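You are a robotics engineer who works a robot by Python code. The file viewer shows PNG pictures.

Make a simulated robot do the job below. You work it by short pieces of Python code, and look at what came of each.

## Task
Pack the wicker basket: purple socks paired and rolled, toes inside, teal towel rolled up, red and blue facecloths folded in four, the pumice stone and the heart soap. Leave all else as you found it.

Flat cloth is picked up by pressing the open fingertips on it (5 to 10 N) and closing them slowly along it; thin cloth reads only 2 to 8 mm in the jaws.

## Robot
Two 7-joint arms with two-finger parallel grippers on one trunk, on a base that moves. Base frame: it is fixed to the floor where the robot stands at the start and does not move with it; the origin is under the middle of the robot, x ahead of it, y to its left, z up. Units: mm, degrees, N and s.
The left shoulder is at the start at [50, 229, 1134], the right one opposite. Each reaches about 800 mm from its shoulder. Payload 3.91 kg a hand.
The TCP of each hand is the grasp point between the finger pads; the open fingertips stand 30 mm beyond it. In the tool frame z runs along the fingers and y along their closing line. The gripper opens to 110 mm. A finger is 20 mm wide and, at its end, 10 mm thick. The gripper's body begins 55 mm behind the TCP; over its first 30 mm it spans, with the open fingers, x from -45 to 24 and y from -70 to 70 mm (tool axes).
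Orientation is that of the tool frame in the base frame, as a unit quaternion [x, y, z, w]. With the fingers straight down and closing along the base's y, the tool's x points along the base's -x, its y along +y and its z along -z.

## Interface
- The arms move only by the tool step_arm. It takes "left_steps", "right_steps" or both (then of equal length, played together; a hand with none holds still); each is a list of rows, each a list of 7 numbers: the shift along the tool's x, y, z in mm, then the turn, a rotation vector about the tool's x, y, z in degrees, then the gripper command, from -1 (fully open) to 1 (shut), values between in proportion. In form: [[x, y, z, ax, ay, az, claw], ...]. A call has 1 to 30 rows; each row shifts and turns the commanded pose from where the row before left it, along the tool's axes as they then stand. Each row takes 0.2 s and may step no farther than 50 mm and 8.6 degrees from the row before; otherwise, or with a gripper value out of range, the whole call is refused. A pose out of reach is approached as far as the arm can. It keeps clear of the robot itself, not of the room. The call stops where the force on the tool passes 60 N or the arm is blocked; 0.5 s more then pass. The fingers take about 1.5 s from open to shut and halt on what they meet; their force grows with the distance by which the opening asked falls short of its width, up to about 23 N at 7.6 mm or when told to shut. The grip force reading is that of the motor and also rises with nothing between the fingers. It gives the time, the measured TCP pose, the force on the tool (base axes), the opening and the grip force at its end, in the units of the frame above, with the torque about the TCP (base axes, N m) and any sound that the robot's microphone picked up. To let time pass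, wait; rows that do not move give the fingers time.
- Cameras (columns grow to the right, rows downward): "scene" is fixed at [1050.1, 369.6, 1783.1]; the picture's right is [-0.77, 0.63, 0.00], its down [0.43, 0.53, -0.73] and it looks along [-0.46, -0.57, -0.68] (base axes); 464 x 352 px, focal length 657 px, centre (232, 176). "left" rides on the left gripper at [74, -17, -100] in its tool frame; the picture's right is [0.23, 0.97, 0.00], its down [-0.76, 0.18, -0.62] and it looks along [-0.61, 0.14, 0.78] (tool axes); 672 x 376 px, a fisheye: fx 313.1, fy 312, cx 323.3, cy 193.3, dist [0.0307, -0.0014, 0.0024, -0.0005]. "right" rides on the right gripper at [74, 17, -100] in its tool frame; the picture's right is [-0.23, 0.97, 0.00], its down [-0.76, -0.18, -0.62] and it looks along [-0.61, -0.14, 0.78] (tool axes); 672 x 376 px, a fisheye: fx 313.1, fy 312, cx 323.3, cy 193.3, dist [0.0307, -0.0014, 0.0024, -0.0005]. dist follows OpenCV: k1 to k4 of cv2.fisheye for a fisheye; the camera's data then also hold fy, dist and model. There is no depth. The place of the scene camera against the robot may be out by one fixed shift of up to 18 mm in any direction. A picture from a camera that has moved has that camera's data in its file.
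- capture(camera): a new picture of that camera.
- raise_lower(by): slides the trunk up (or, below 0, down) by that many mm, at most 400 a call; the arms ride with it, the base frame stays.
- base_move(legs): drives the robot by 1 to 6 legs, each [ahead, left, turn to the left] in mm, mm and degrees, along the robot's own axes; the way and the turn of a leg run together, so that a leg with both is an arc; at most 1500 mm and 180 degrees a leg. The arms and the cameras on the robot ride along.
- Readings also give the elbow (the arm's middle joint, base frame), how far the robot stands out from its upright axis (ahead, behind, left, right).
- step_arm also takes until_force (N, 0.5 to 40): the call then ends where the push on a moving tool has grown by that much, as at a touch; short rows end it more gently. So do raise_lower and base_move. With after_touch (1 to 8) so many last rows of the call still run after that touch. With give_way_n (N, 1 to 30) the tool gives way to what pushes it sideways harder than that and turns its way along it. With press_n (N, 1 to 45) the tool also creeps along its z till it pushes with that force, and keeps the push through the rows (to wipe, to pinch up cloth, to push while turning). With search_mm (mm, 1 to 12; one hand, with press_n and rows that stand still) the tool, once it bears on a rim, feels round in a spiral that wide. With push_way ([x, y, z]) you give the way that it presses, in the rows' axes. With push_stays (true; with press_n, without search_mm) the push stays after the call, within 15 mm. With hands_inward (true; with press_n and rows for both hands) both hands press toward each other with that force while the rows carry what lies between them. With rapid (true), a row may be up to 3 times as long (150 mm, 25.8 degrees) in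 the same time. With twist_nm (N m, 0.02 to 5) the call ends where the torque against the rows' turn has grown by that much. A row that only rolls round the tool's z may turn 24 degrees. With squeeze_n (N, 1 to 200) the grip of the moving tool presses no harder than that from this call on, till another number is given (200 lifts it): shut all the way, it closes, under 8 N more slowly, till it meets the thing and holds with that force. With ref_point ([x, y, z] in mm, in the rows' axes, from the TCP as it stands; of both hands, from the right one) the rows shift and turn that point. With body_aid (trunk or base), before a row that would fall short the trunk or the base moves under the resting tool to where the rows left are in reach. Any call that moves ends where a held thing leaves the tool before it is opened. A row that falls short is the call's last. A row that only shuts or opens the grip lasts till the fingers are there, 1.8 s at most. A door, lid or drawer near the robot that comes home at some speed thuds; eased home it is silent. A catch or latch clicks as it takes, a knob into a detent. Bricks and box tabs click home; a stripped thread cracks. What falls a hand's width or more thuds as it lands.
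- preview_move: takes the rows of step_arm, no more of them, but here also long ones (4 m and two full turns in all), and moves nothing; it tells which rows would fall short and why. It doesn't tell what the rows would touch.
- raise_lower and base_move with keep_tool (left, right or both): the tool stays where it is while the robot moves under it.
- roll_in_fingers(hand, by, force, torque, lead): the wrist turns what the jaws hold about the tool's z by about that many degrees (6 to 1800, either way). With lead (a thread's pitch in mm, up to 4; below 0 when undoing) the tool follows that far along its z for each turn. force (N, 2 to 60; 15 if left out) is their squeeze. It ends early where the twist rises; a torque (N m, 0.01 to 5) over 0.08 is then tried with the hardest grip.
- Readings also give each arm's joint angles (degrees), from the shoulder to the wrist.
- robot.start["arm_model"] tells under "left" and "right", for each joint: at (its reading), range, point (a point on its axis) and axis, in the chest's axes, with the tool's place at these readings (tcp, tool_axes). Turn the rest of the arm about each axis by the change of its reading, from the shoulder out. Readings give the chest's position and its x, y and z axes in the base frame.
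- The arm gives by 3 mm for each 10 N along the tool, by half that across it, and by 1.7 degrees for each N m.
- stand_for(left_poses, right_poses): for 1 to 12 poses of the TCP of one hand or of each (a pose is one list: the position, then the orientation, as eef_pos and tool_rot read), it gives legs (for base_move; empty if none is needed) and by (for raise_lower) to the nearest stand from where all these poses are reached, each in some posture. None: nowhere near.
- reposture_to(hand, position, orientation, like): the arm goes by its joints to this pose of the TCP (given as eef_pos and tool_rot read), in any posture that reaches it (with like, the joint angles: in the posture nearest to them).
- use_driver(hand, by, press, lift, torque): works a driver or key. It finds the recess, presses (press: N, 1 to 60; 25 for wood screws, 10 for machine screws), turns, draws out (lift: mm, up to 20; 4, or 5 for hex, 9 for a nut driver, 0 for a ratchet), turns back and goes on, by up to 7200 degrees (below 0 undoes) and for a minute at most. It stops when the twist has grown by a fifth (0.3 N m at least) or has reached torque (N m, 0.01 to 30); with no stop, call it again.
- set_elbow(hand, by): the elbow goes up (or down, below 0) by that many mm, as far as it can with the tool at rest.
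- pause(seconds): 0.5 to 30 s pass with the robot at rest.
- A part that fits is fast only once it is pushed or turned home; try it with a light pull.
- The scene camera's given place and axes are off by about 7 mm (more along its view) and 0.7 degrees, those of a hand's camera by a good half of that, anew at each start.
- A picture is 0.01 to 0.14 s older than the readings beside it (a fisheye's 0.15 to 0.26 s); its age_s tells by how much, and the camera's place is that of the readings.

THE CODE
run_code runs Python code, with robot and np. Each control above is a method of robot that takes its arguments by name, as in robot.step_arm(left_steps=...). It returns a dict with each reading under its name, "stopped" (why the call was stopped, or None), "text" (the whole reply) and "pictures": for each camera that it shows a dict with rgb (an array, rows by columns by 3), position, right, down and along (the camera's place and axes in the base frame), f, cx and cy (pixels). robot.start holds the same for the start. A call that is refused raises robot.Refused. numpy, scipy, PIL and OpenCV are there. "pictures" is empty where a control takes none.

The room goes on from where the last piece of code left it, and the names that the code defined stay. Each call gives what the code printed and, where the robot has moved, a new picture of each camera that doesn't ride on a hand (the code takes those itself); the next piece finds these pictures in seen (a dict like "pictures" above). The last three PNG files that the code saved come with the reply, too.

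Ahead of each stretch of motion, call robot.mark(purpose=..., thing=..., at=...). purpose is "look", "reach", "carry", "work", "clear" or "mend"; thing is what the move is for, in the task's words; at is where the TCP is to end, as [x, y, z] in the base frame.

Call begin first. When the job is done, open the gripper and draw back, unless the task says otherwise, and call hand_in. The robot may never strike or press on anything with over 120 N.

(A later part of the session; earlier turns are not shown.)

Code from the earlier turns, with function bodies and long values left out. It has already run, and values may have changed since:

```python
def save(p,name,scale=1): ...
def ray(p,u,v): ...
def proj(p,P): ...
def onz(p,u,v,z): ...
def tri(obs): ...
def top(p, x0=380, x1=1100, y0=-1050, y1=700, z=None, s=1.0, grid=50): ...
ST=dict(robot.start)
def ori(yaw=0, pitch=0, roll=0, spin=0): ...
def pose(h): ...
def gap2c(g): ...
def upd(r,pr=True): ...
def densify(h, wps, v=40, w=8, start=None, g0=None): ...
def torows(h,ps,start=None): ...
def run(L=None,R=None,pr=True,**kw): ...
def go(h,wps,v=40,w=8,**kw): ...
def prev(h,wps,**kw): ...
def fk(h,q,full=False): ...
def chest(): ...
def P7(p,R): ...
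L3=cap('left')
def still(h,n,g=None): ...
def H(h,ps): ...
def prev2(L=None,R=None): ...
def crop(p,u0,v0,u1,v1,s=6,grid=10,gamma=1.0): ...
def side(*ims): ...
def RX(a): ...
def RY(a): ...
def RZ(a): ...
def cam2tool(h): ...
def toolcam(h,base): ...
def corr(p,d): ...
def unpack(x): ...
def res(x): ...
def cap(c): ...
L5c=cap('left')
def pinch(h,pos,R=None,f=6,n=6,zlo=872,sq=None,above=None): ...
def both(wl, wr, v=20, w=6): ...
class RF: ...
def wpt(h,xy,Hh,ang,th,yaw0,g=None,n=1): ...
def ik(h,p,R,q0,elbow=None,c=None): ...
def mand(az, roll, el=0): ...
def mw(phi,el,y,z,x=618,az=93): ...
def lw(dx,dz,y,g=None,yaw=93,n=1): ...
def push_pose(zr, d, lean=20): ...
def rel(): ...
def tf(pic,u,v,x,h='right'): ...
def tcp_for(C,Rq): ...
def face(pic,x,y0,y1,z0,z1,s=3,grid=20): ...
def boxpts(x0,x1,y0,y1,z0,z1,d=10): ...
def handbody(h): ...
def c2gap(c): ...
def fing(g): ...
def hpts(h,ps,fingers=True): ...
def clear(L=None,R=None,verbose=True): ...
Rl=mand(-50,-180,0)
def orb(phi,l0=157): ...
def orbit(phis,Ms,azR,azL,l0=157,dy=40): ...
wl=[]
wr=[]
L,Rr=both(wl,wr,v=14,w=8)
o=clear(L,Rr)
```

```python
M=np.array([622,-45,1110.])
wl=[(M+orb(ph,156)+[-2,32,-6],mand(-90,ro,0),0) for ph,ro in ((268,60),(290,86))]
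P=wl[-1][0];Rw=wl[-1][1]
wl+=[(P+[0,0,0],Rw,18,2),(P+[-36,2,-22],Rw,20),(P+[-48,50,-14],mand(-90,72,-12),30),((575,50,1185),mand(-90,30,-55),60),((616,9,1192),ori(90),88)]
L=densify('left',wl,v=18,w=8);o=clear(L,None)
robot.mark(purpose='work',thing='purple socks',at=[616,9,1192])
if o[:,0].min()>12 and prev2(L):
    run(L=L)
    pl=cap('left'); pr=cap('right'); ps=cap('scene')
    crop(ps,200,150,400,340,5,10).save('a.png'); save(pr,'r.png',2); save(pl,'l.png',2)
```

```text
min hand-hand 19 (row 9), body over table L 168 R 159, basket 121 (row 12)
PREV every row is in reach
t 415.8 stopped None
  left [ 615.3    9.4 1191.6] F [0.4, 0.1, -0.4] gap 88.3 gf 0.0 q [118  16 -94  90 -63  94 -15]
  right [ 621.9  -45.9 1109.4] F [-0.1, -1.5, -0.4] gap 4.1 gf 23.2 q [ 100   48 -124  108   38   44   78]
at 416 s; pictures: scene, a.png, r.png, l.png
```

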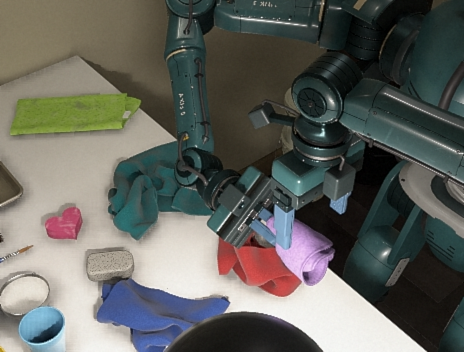

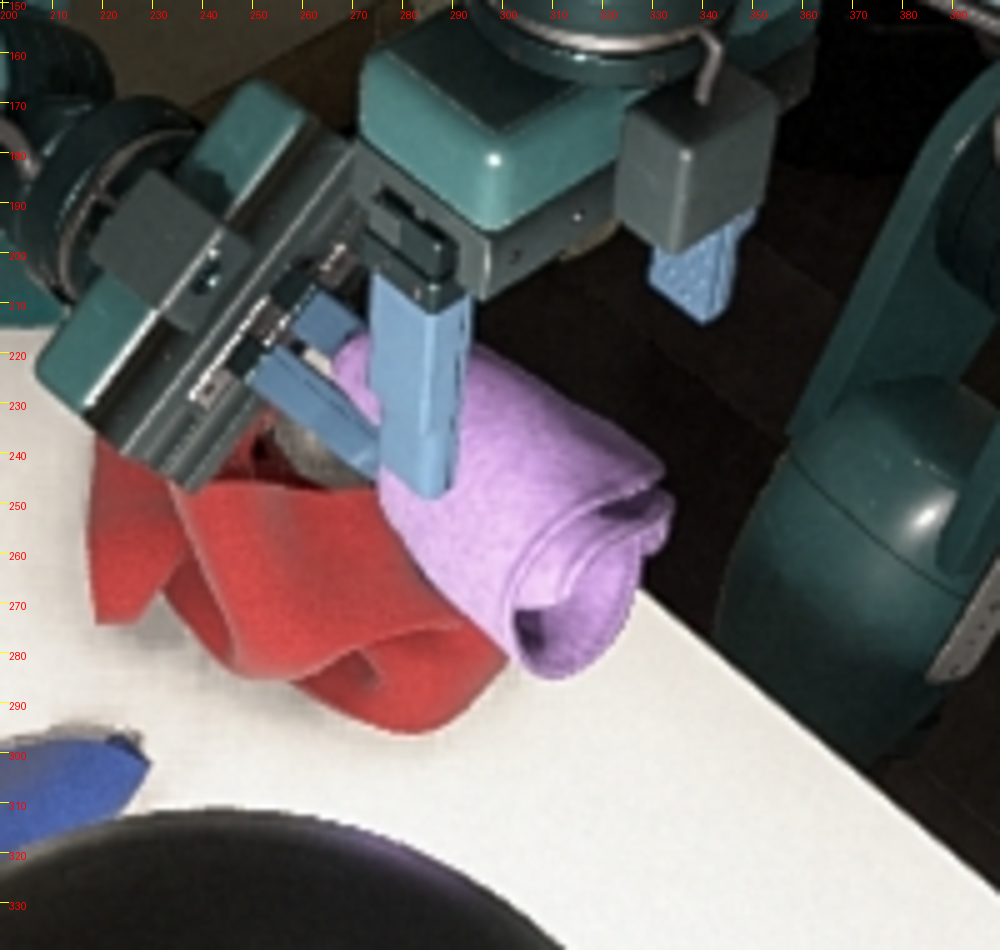

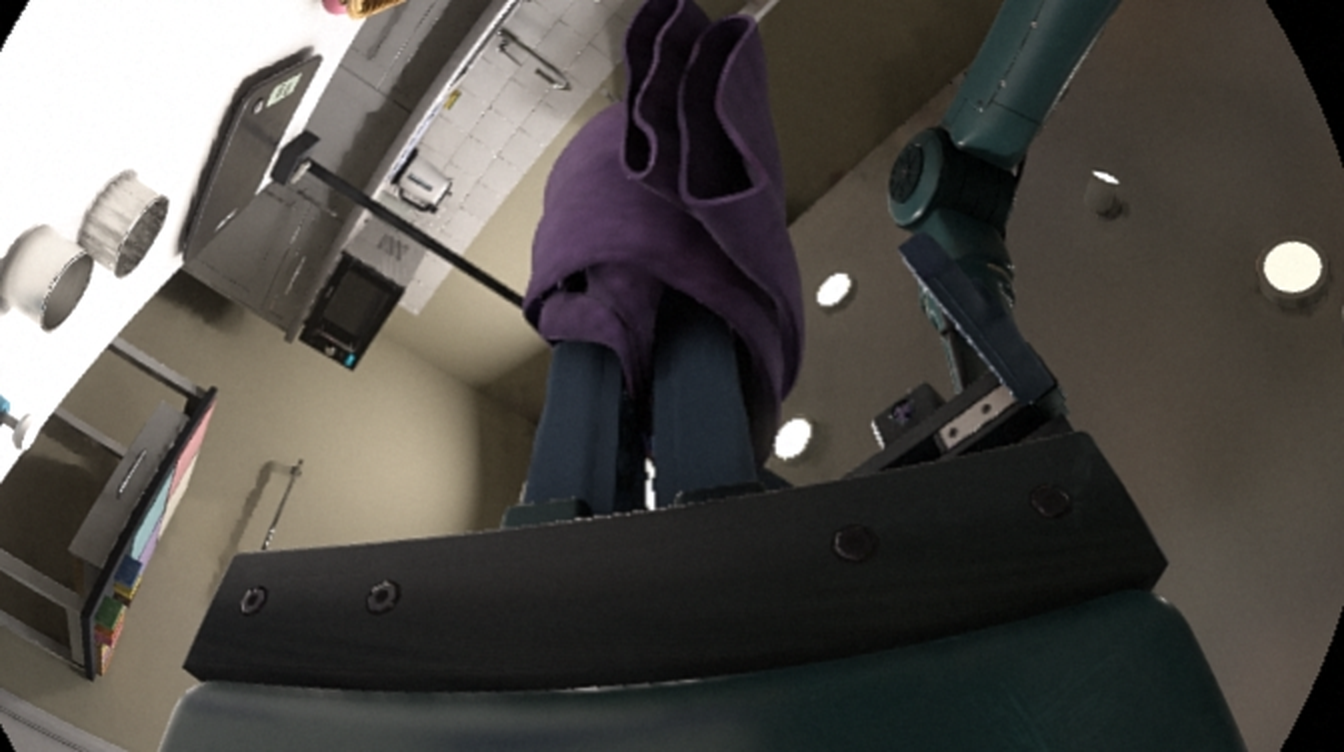

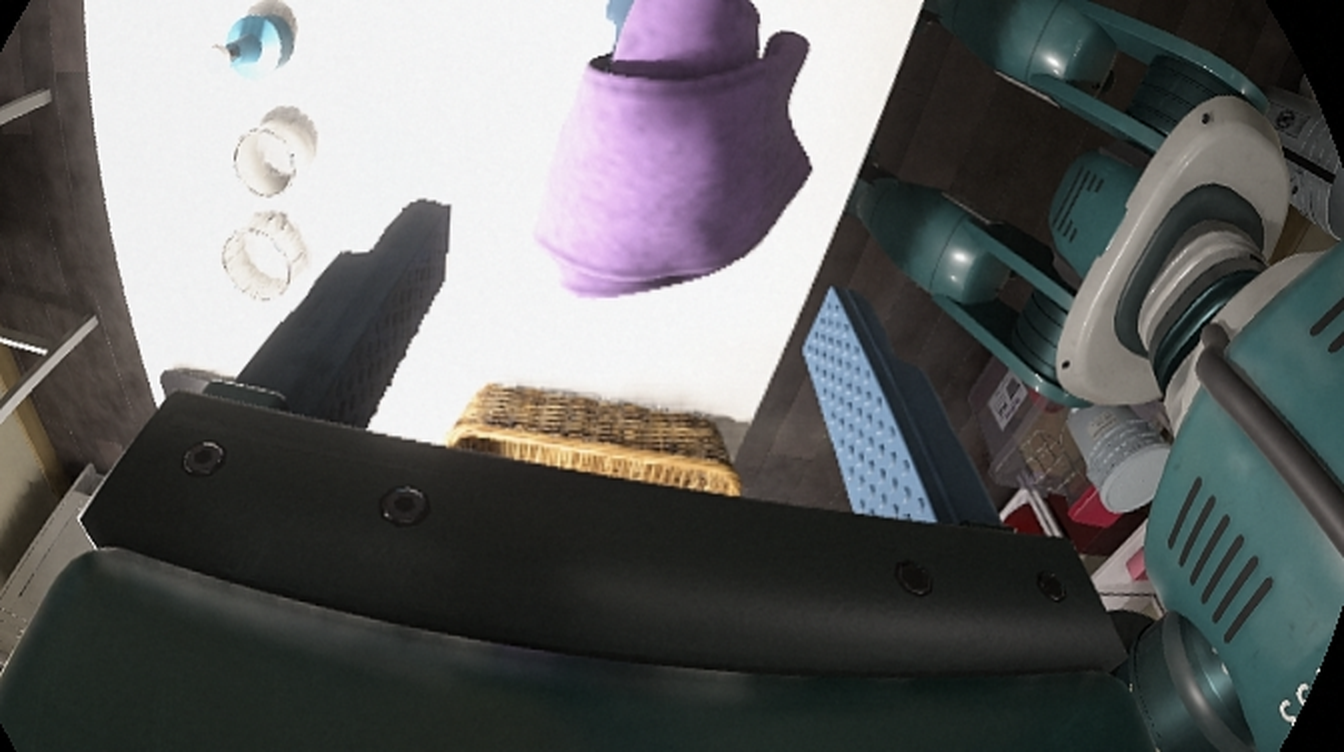

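```python
pR,RR=pose('right');pL,RL=pose('left')
im=top(pl,560,690,-90,60,z=1110,s=5,grid=10)
im.save('a.png')
side(face(ps,625,-110,50,1030,1170,s=5,grid=10)).save('b.png')
for nm,(p_,R_) in (('right',(pR,RR)),('left',(pL,RL))):
    g=ST[nm+'_finger_gap']/2
    for s in (1,-1):
        for xx in (10,-10):
            P=p_+R_.apply([xx,s*(g+10),30]); print(nm,s,xx,P.round(),proj(ps,P).round(1),proj(pr,P).round(1))
```

```text
right 1 10 [ 606.  -16. 1110.] [306.2 241.8] [347.8 121.7]
right 1 -10 [ 618.  -17. 1126.] [300.4 237.4] [355.6 158.7]
right -1 10 [ 626.  -15. 1096.] [295.6 255.9] [295.4 132.4]
right -1 -10 [ 637.  -16. 1113.] [289.6 251.8] [306.6 167.9]
left 1 10 [ 5.610e+02 -1.000e+00  1.161e+03] [341.2 206.4] [471.8 112.9]
left 1 -10 [ 561.   19. 1161.] [352.5 214.8] [457.6  97.2]
left -1 10 [ 670.   -0. 1162.] [281.4 246.3] [332.9 224.3]
left -1 -10 [ 670.   20. 1162.] [292.5 255.8] [331.2 203.3]
at 416 s; pictures: a.png, b.png
```

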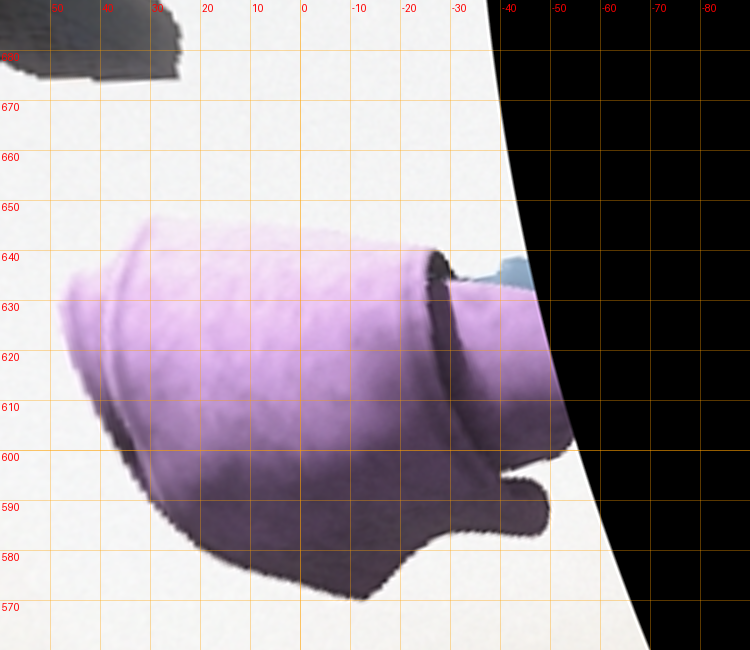

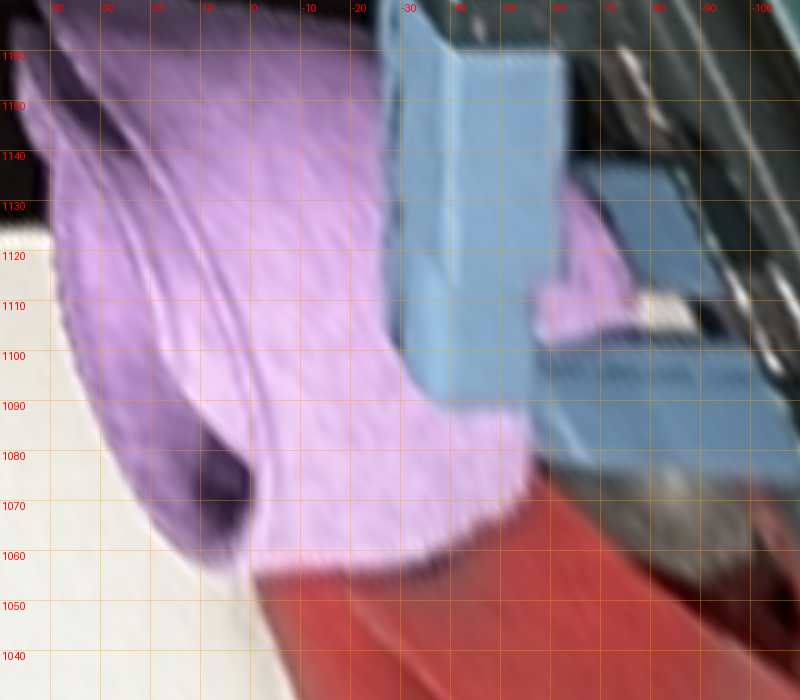

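```python
Rl=ori(90)
L=densify('left',[((610,3,1160),Rl,90),((611,2.5,1106),Rl,90),((619,2.5,1106),Rl,50,3)],v=14,w=8);o=clear(L,None)
robot.mark(purpose='reach',thing='purple socks',at=[619,2,1106])
if prev2(L):
    r=run(L=L,pr=False)
    r=run(L=still('left',1,0),squeeze_n=12)
    pl=cap('left'); pr=cap('right'); ps=cap('scene')
    crop(ps,200,150,400,340,5,10).save('a.png'); save(pr,'r.png',2); save(pl,'l.png',2)
```

```text
min hand-hand 11 (row 9), body over table L 310 R 159, basket 299 (row 8)
PREV every row is in reach
t 420.1 stopped None
  left [ 618.3    3.9 1105.9] F [-3.4, 4.3, -0.4] gap 26.2 gf 7.5 q [ 111   15 -100   94  -69   85  -14]
  right [ 623.7  -48.  1109.4] F [3.5, -5.7, -0.4] gap 4.1 gf 23.0 q [ 100   48 -124  108   38   44   78]
at 420 s; pictures: scene, a.png, r.png, l.png
```

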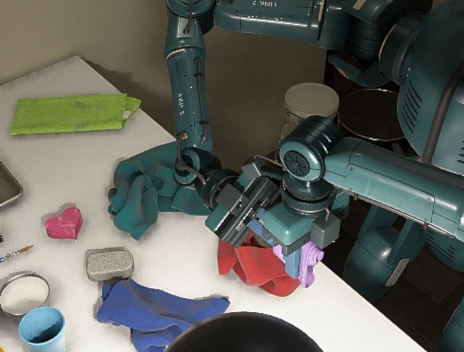

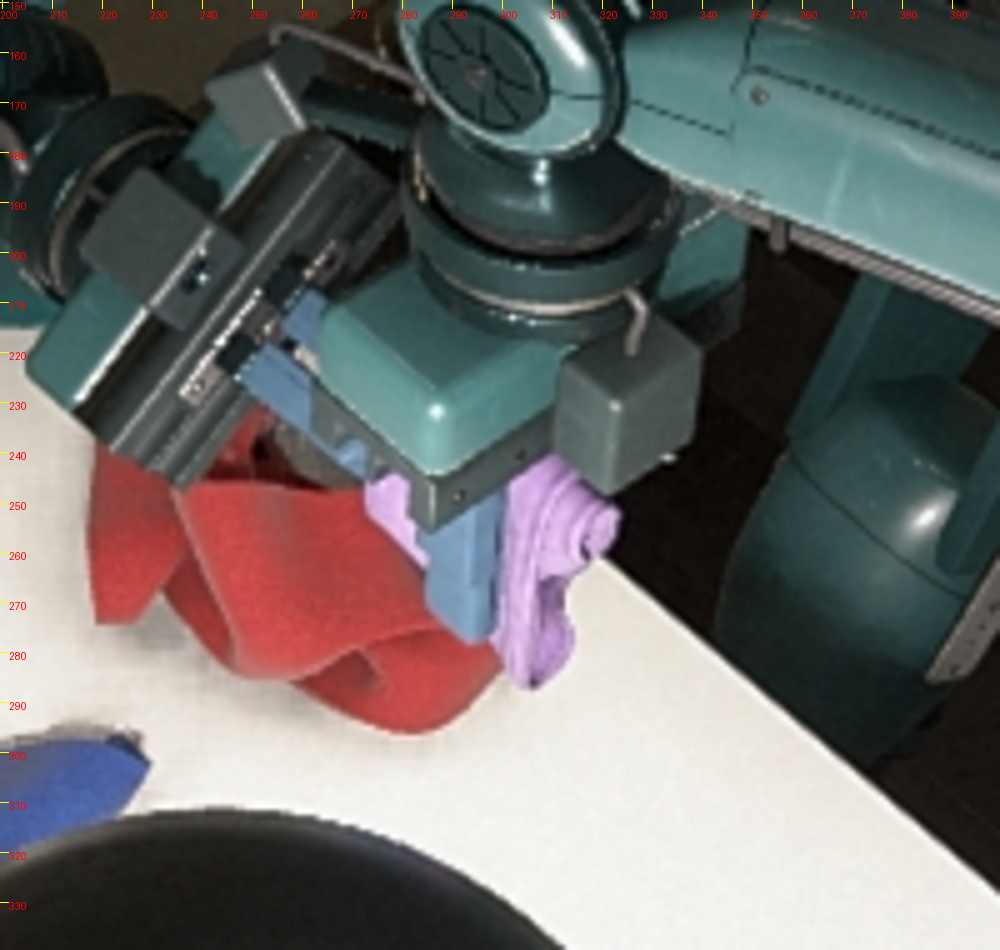

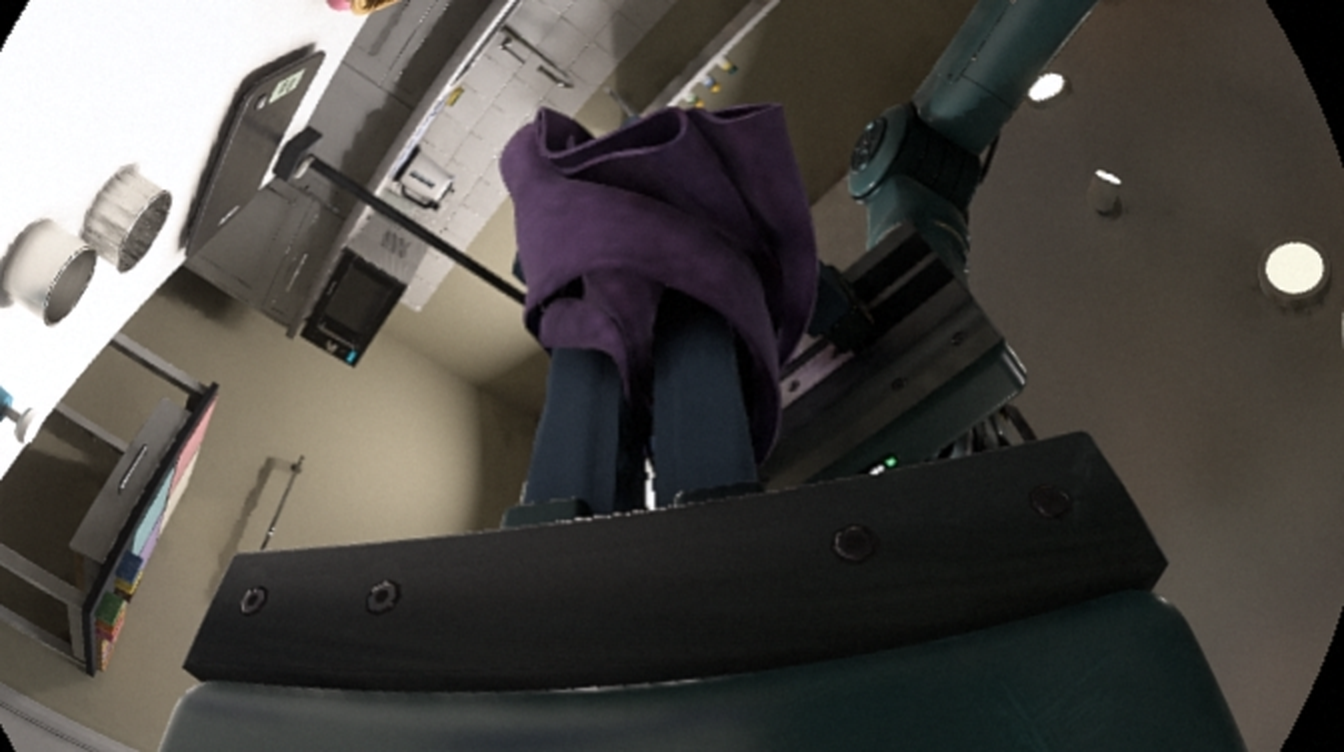

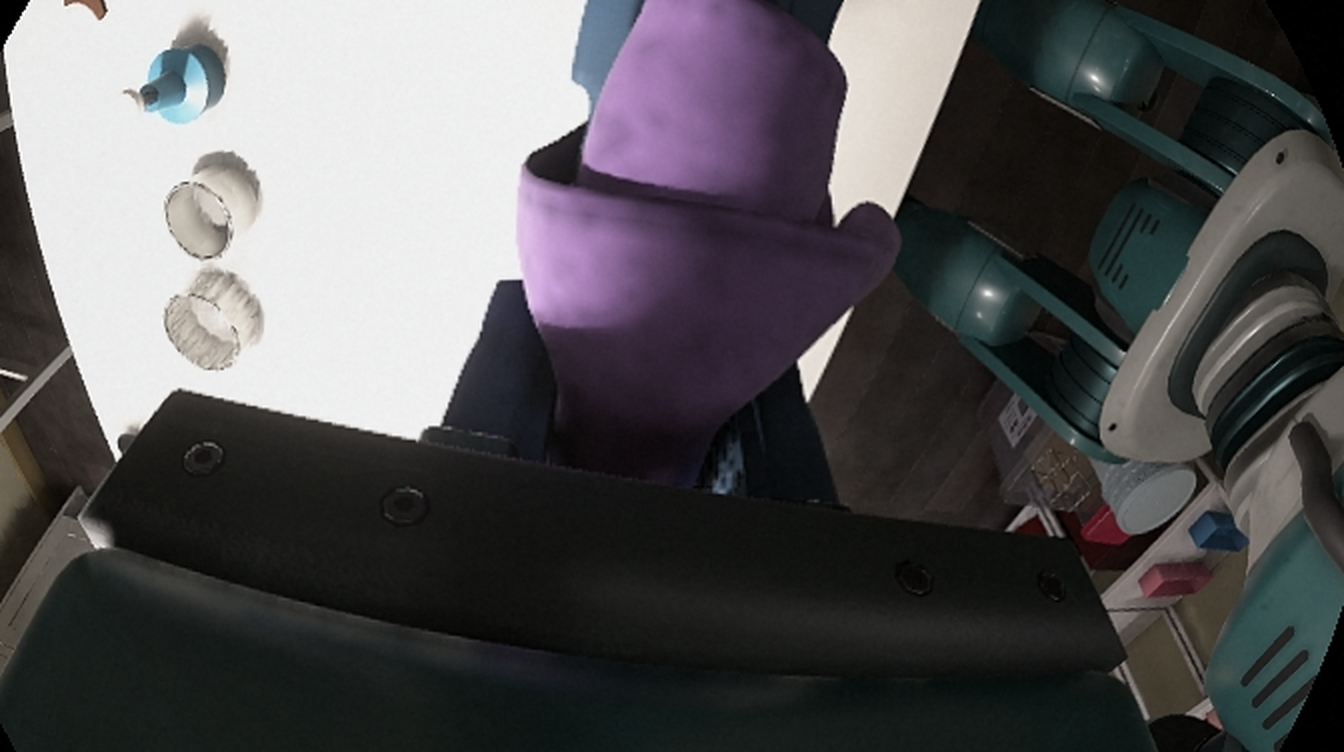

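```python
pR,RR=pose('right');pL,RL=pose('left')
robot.mark(purpose='clear',thing='purple socks',at=[622,-150,1105])
Rr=densify('right',[(np.array([622.5,-52.5,1109.2]),RR,0,3)],v=5);Rr+=[Rr[-1]]*3
run(L=still('left',6,0),R=Rr)
pl=cap('left'); pr=cap('right'); ps=cap('scene')
crop(ps,200,150,400,340,5,10).save('a.png'); save(pr,'r.png',2); save(pl,'l.png',2)
```

```text
t 422.1 stopped None
  left [ 617.5    3.6 1106. ] F [-4.6, 2.2, -0.3] gap 20.0 gf 10.4 q [ 111   15 -100   95  -69   85  -13]
  right [ 622.5  -50.9 1109.9] F [4.5, -3.2, -0.2] gap 4.1 gf 22.7 q [ 100   49 -125  108   38   44   78]
at 422 s; pictures: scene, a.png, r.png, l.png
```

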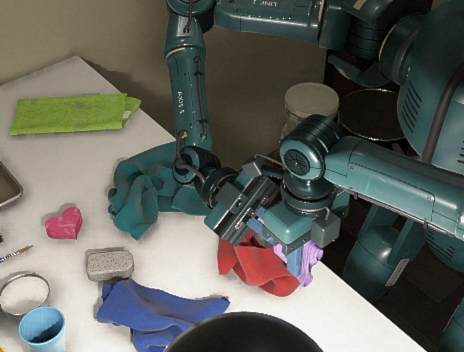

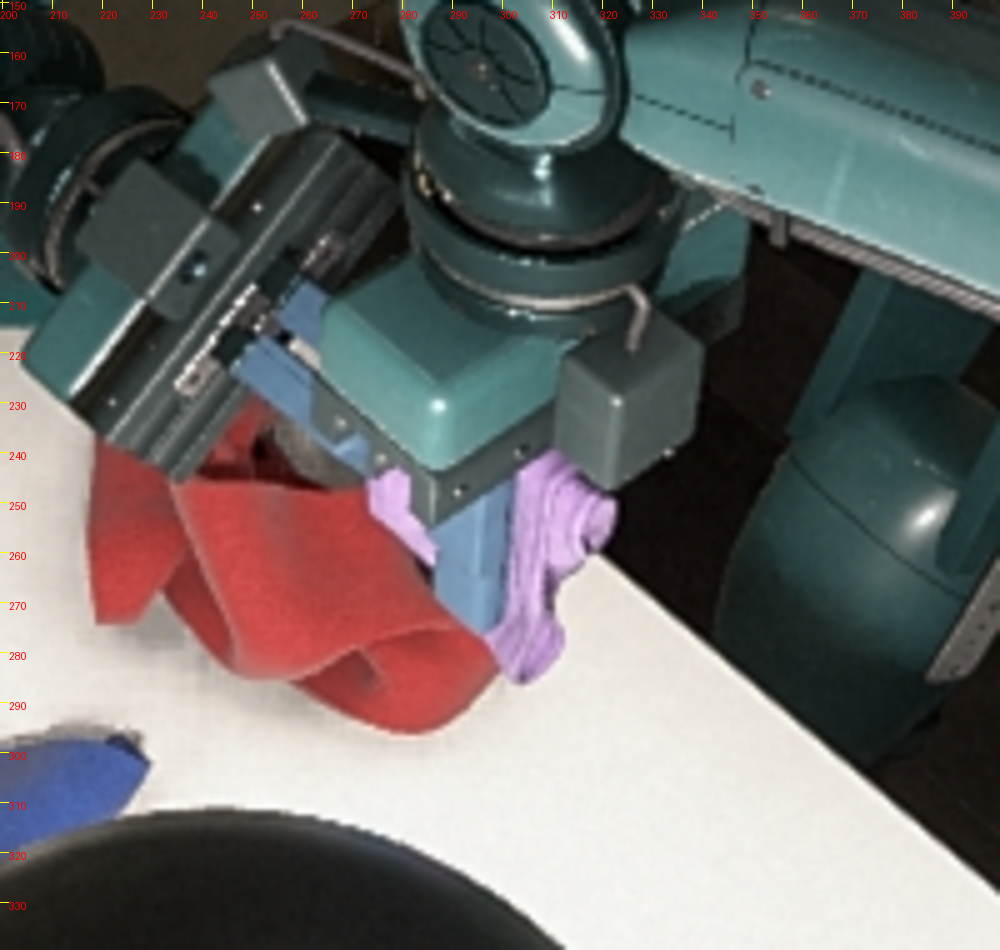

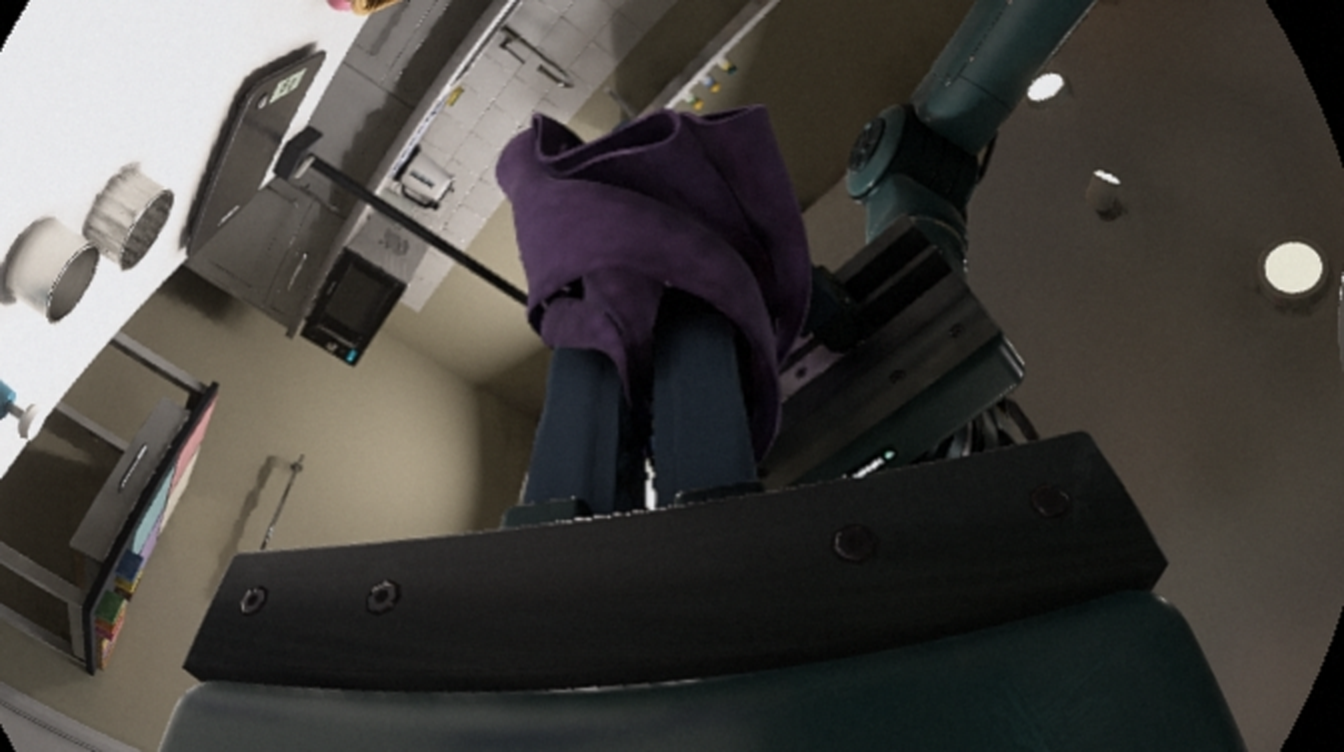

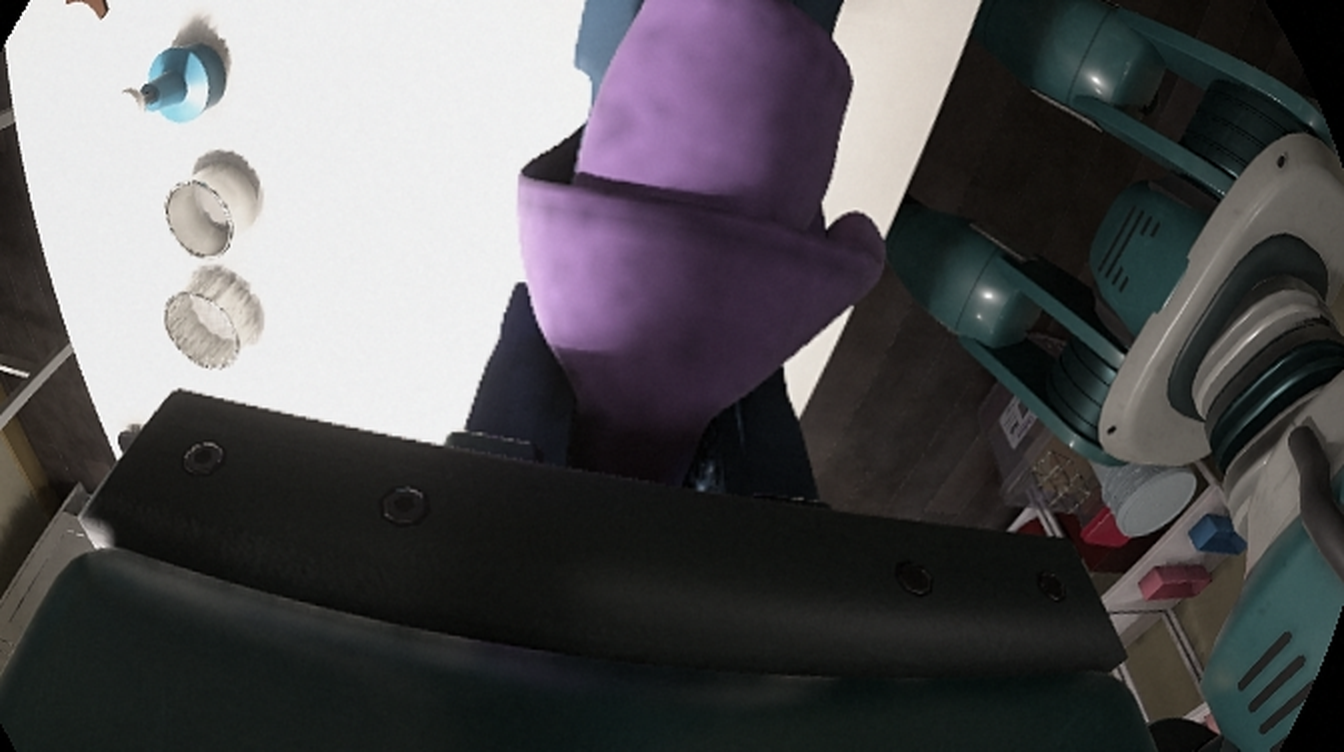

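```python
pR,RR=pose('right');pL,RL=pose('left')
run(L=densify('left',[(np.array([614.5,3.0,1106]),RL,0,3)],v=5)+[(np.array([614.5,3.0,1106]),RL,1.)]*3,R=densify('right',[(np.array([622,-54.5,1109.5]),RR,0,3)],v=5),squeeze_n=200)
pR,RR=pose('right')
ez=RR.apply([0,0,1])
Rr=densify('right',[(pR,RR,10,3),(pR,RR,10,2),(pR-25*ez,RR,10)],v=5)
run(R=Rr)
pl=cap('left'); pr=cap('right'); ps=cap('scene')
crop(ps,200,150,400,340,5,10).save('a.png'); save(pr,'r.png',2); save(pl,'l.png',2)
```

```text
t 426.0 stopped None
  left [ 614.4    1.8 1106.1] F [-2.6, 0.2, -0.5] gap 16.3 gf 21.5 q [111  15 -99  95 -69  85 -13]
  right [ 621.5  -53.3 1109.8] F [2.3, -1.4, -0.1] gap 4.4 gf 23.3 q [ 101   49 -125  108   37   45   78]
t 428.4 stopped None
  left [ 615.7    2.1 1106.4] F [0.1, -0.1, -0.4] gap 15.4 gf 19.5 q [112  15 -99  95 -69  85 -13]
  right [ 620.5  -78.7 1107.2] F [-0.2, -1.2, -0.5] gap 10.3 gf 0.1 q [ 101   53 -125  108   33   48   82]
at 429 s; pictures: scene, a.png, r.png, l.png
```

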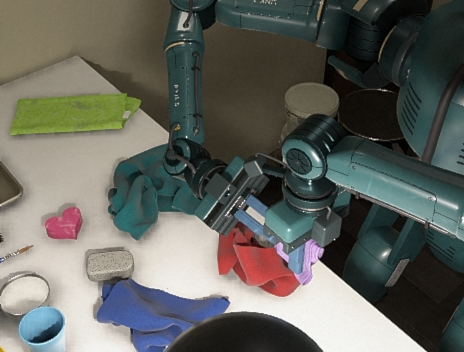

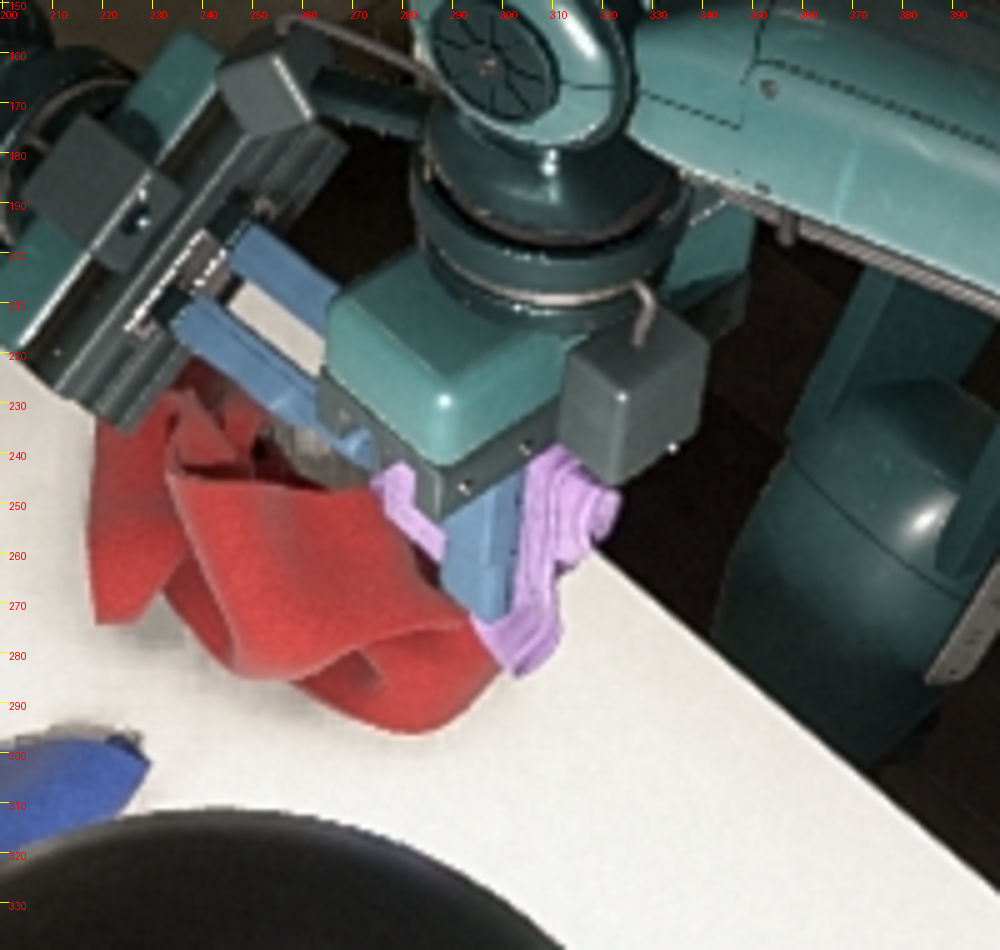

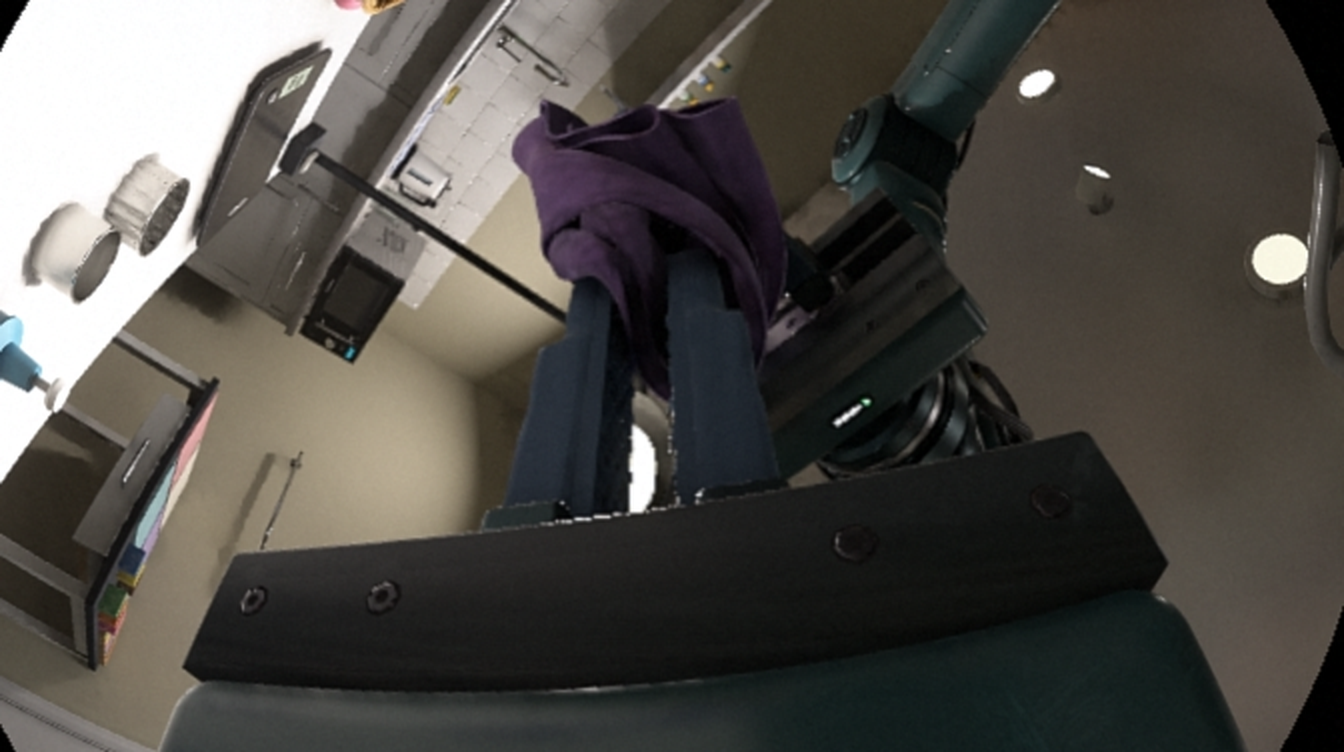

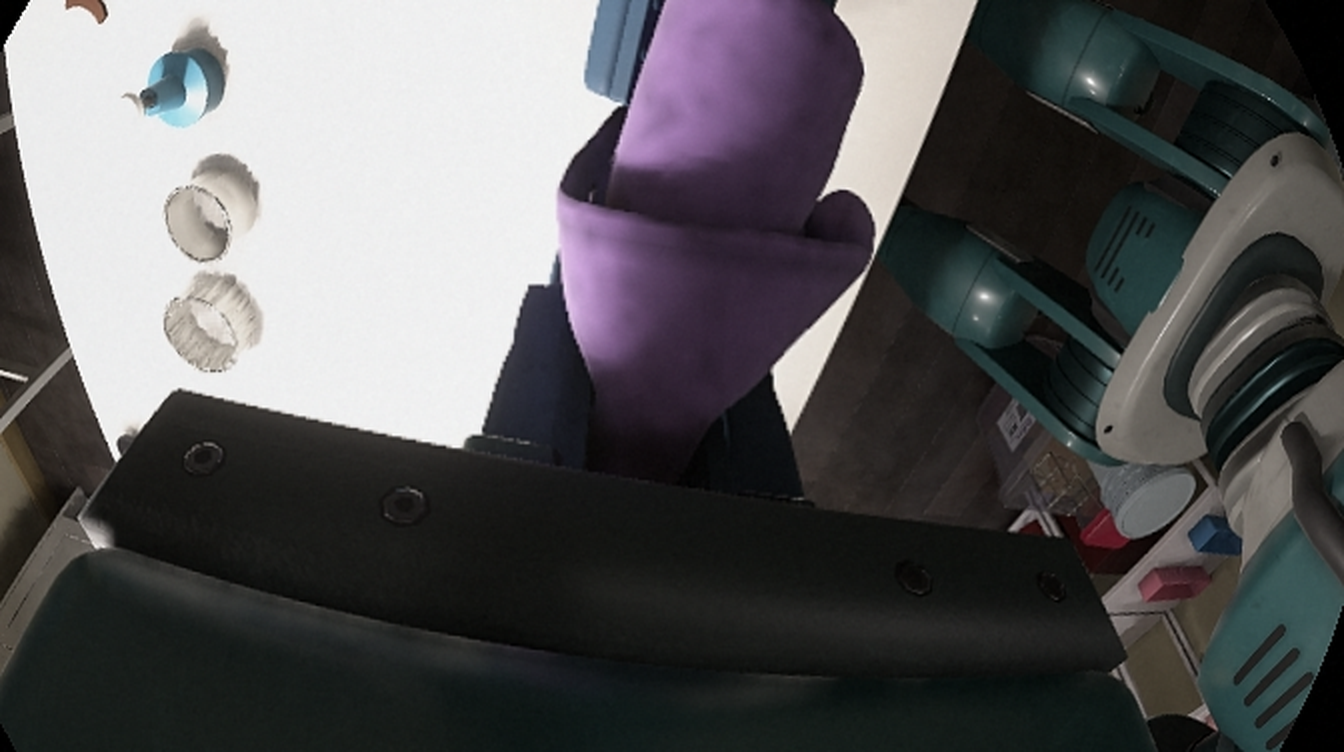

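```python
pR,RR=pose('right')
go('right',[(pR-30*ez,RR,10,4),(pR-85*ez+[0,0,-10],RR,10)],v=14)
pl=cap('left'); pr=cap('right'); ps=cap('scene')
crop(ps,200,150,400,340,5,10).save('a.png'); crop(pr,230,20,450,220,5,20,0.6).save('r.png'); save(pl,'l.png',2)
```

```text
t 430.8 stopped None
  left [ 615.7    2.1 1105.9] F [0.3, 0.1, -0.3] gap 15.4 gf 18.9 q [ 112   15 -100   95  -69   84  -13]
  right [ 620.6 -164.  1091.9] F [-0.3, -1.1, -0.5] gap 10.3 gf 0.2 q [  96   64 -123  102   20   60   90]
at 431 s; pictures: scene, a.png, r.png, l.png
```

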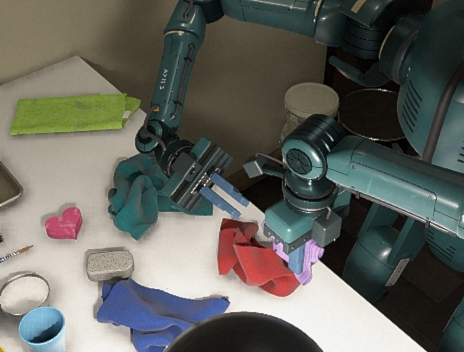

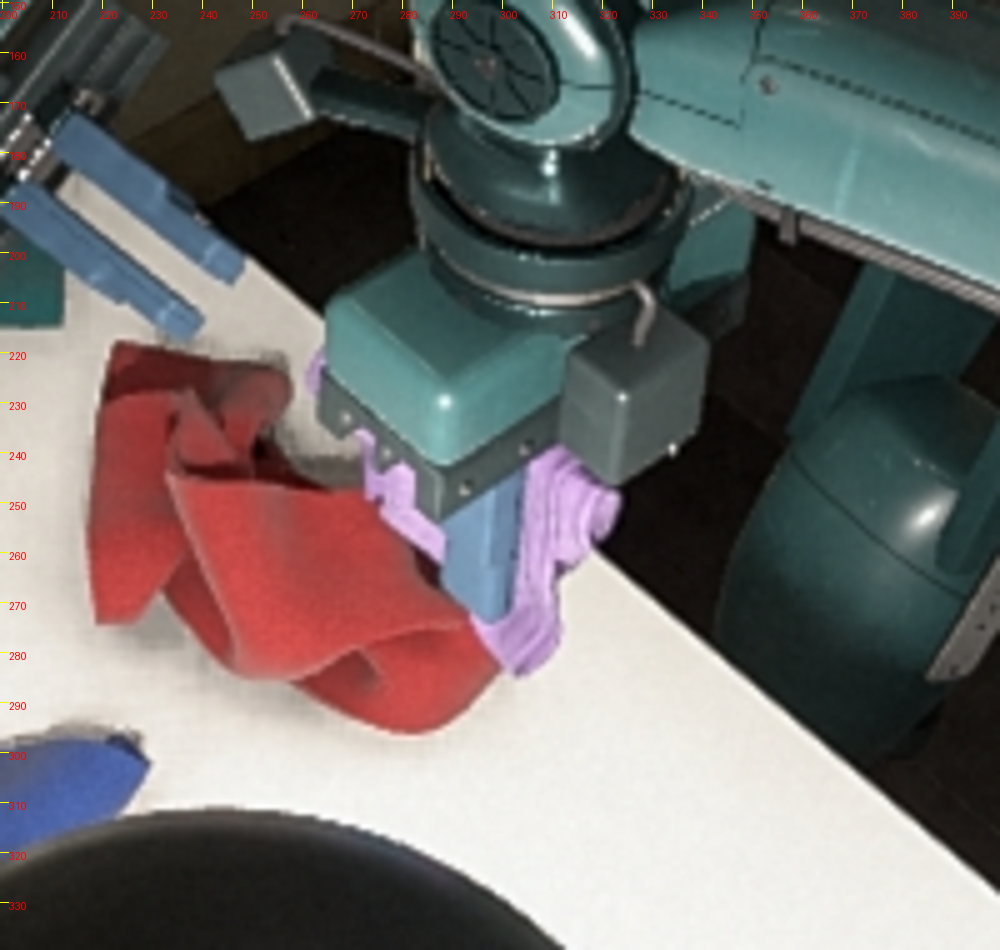

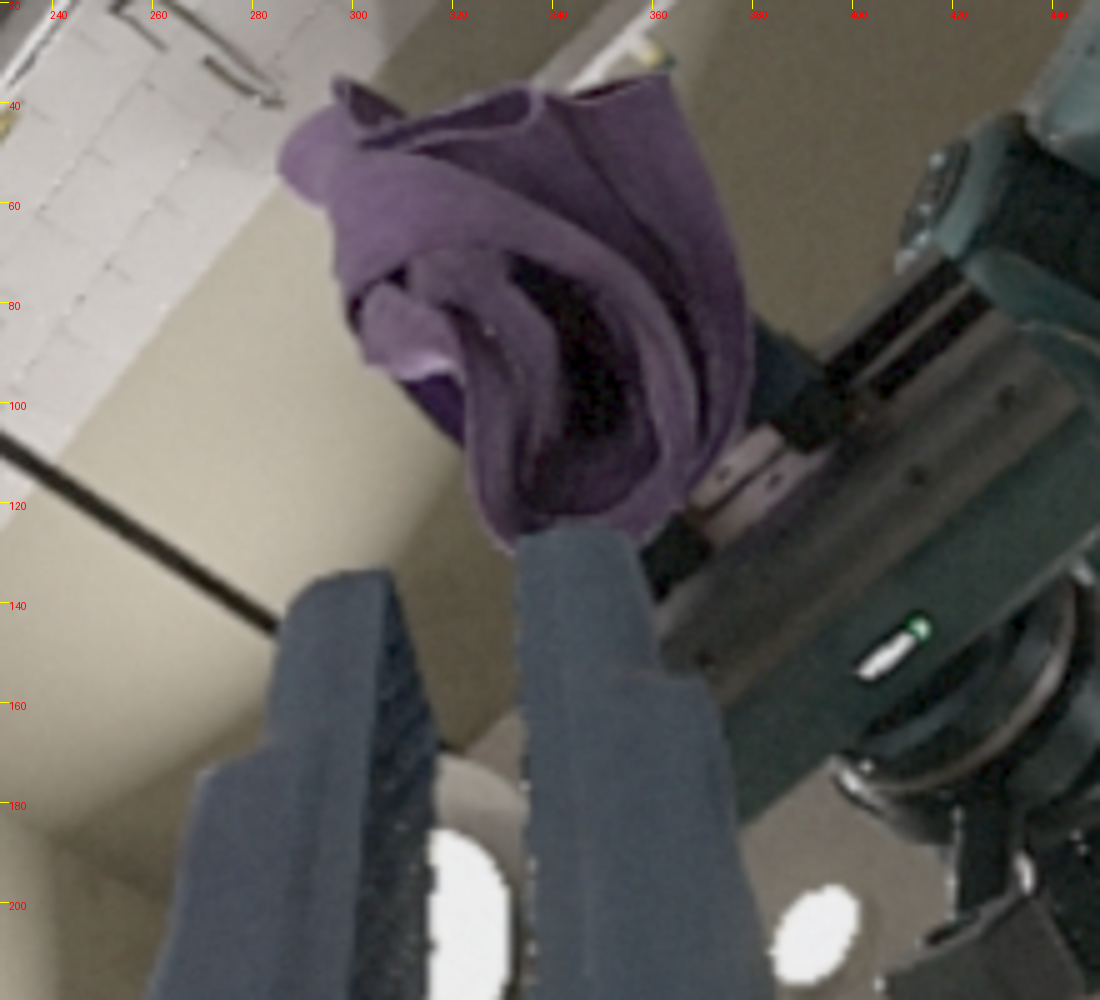

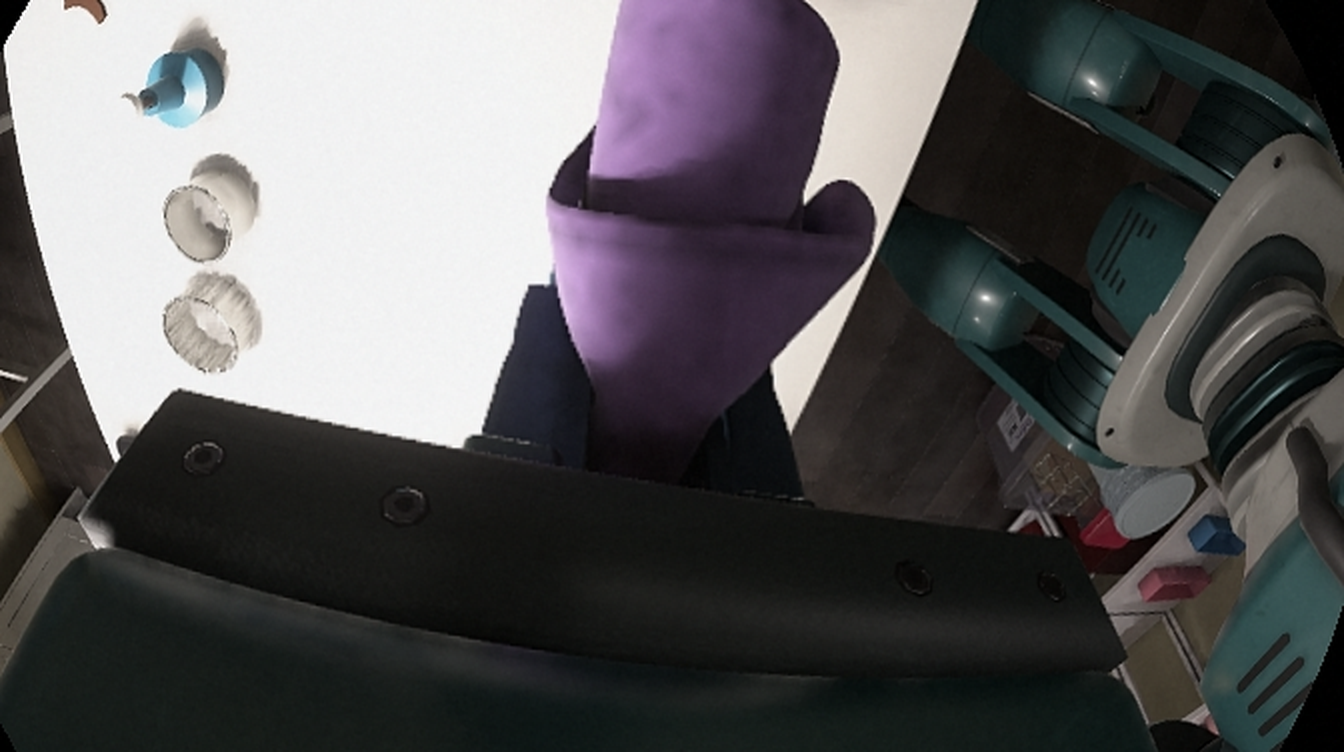

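```python
robot.mark(purpose='carry',thing='purple socks',at=[622,335,905])
L=densify('left',[((620,170,1090),ori(48),0),((612,352,1030),ori(0,0,-14),0)],v=28,w=6);o=clear(L,None)
if prev2(L): run(L=L)
pl=cap('left'); save(pl,'l.png',2); top(pl,440,720,260,660,z=862,s=2.5,grid=20).save('a.png')
side(top(L3,440,720,260,660,z=862,s=1.6,grid=20),top(L5c,440,720,260,660,z=862,s=1.6,grid=20)).save('b.png')
```

```text
min hand-hand 106 (row 0), body over table L 215 R 140, basket 73 (row 14)
PREV every row is in reach
t 434.6 stopped None
  left [ 611.9  352.9 1031. ] F [0.4, 0.1, -0.2] gap 14.5 gf 17.2 q [  97   77  -97  106  -76   83 -152]
  right [ 620.7 -163.6 1091.9] F [-0.6, -1.4, -0.8] gap 10.3 gf 0.1 q [  96   64 -123  102   20   59   90]
at 435 s; pictures: scene, l.png, a.png, b.png
```

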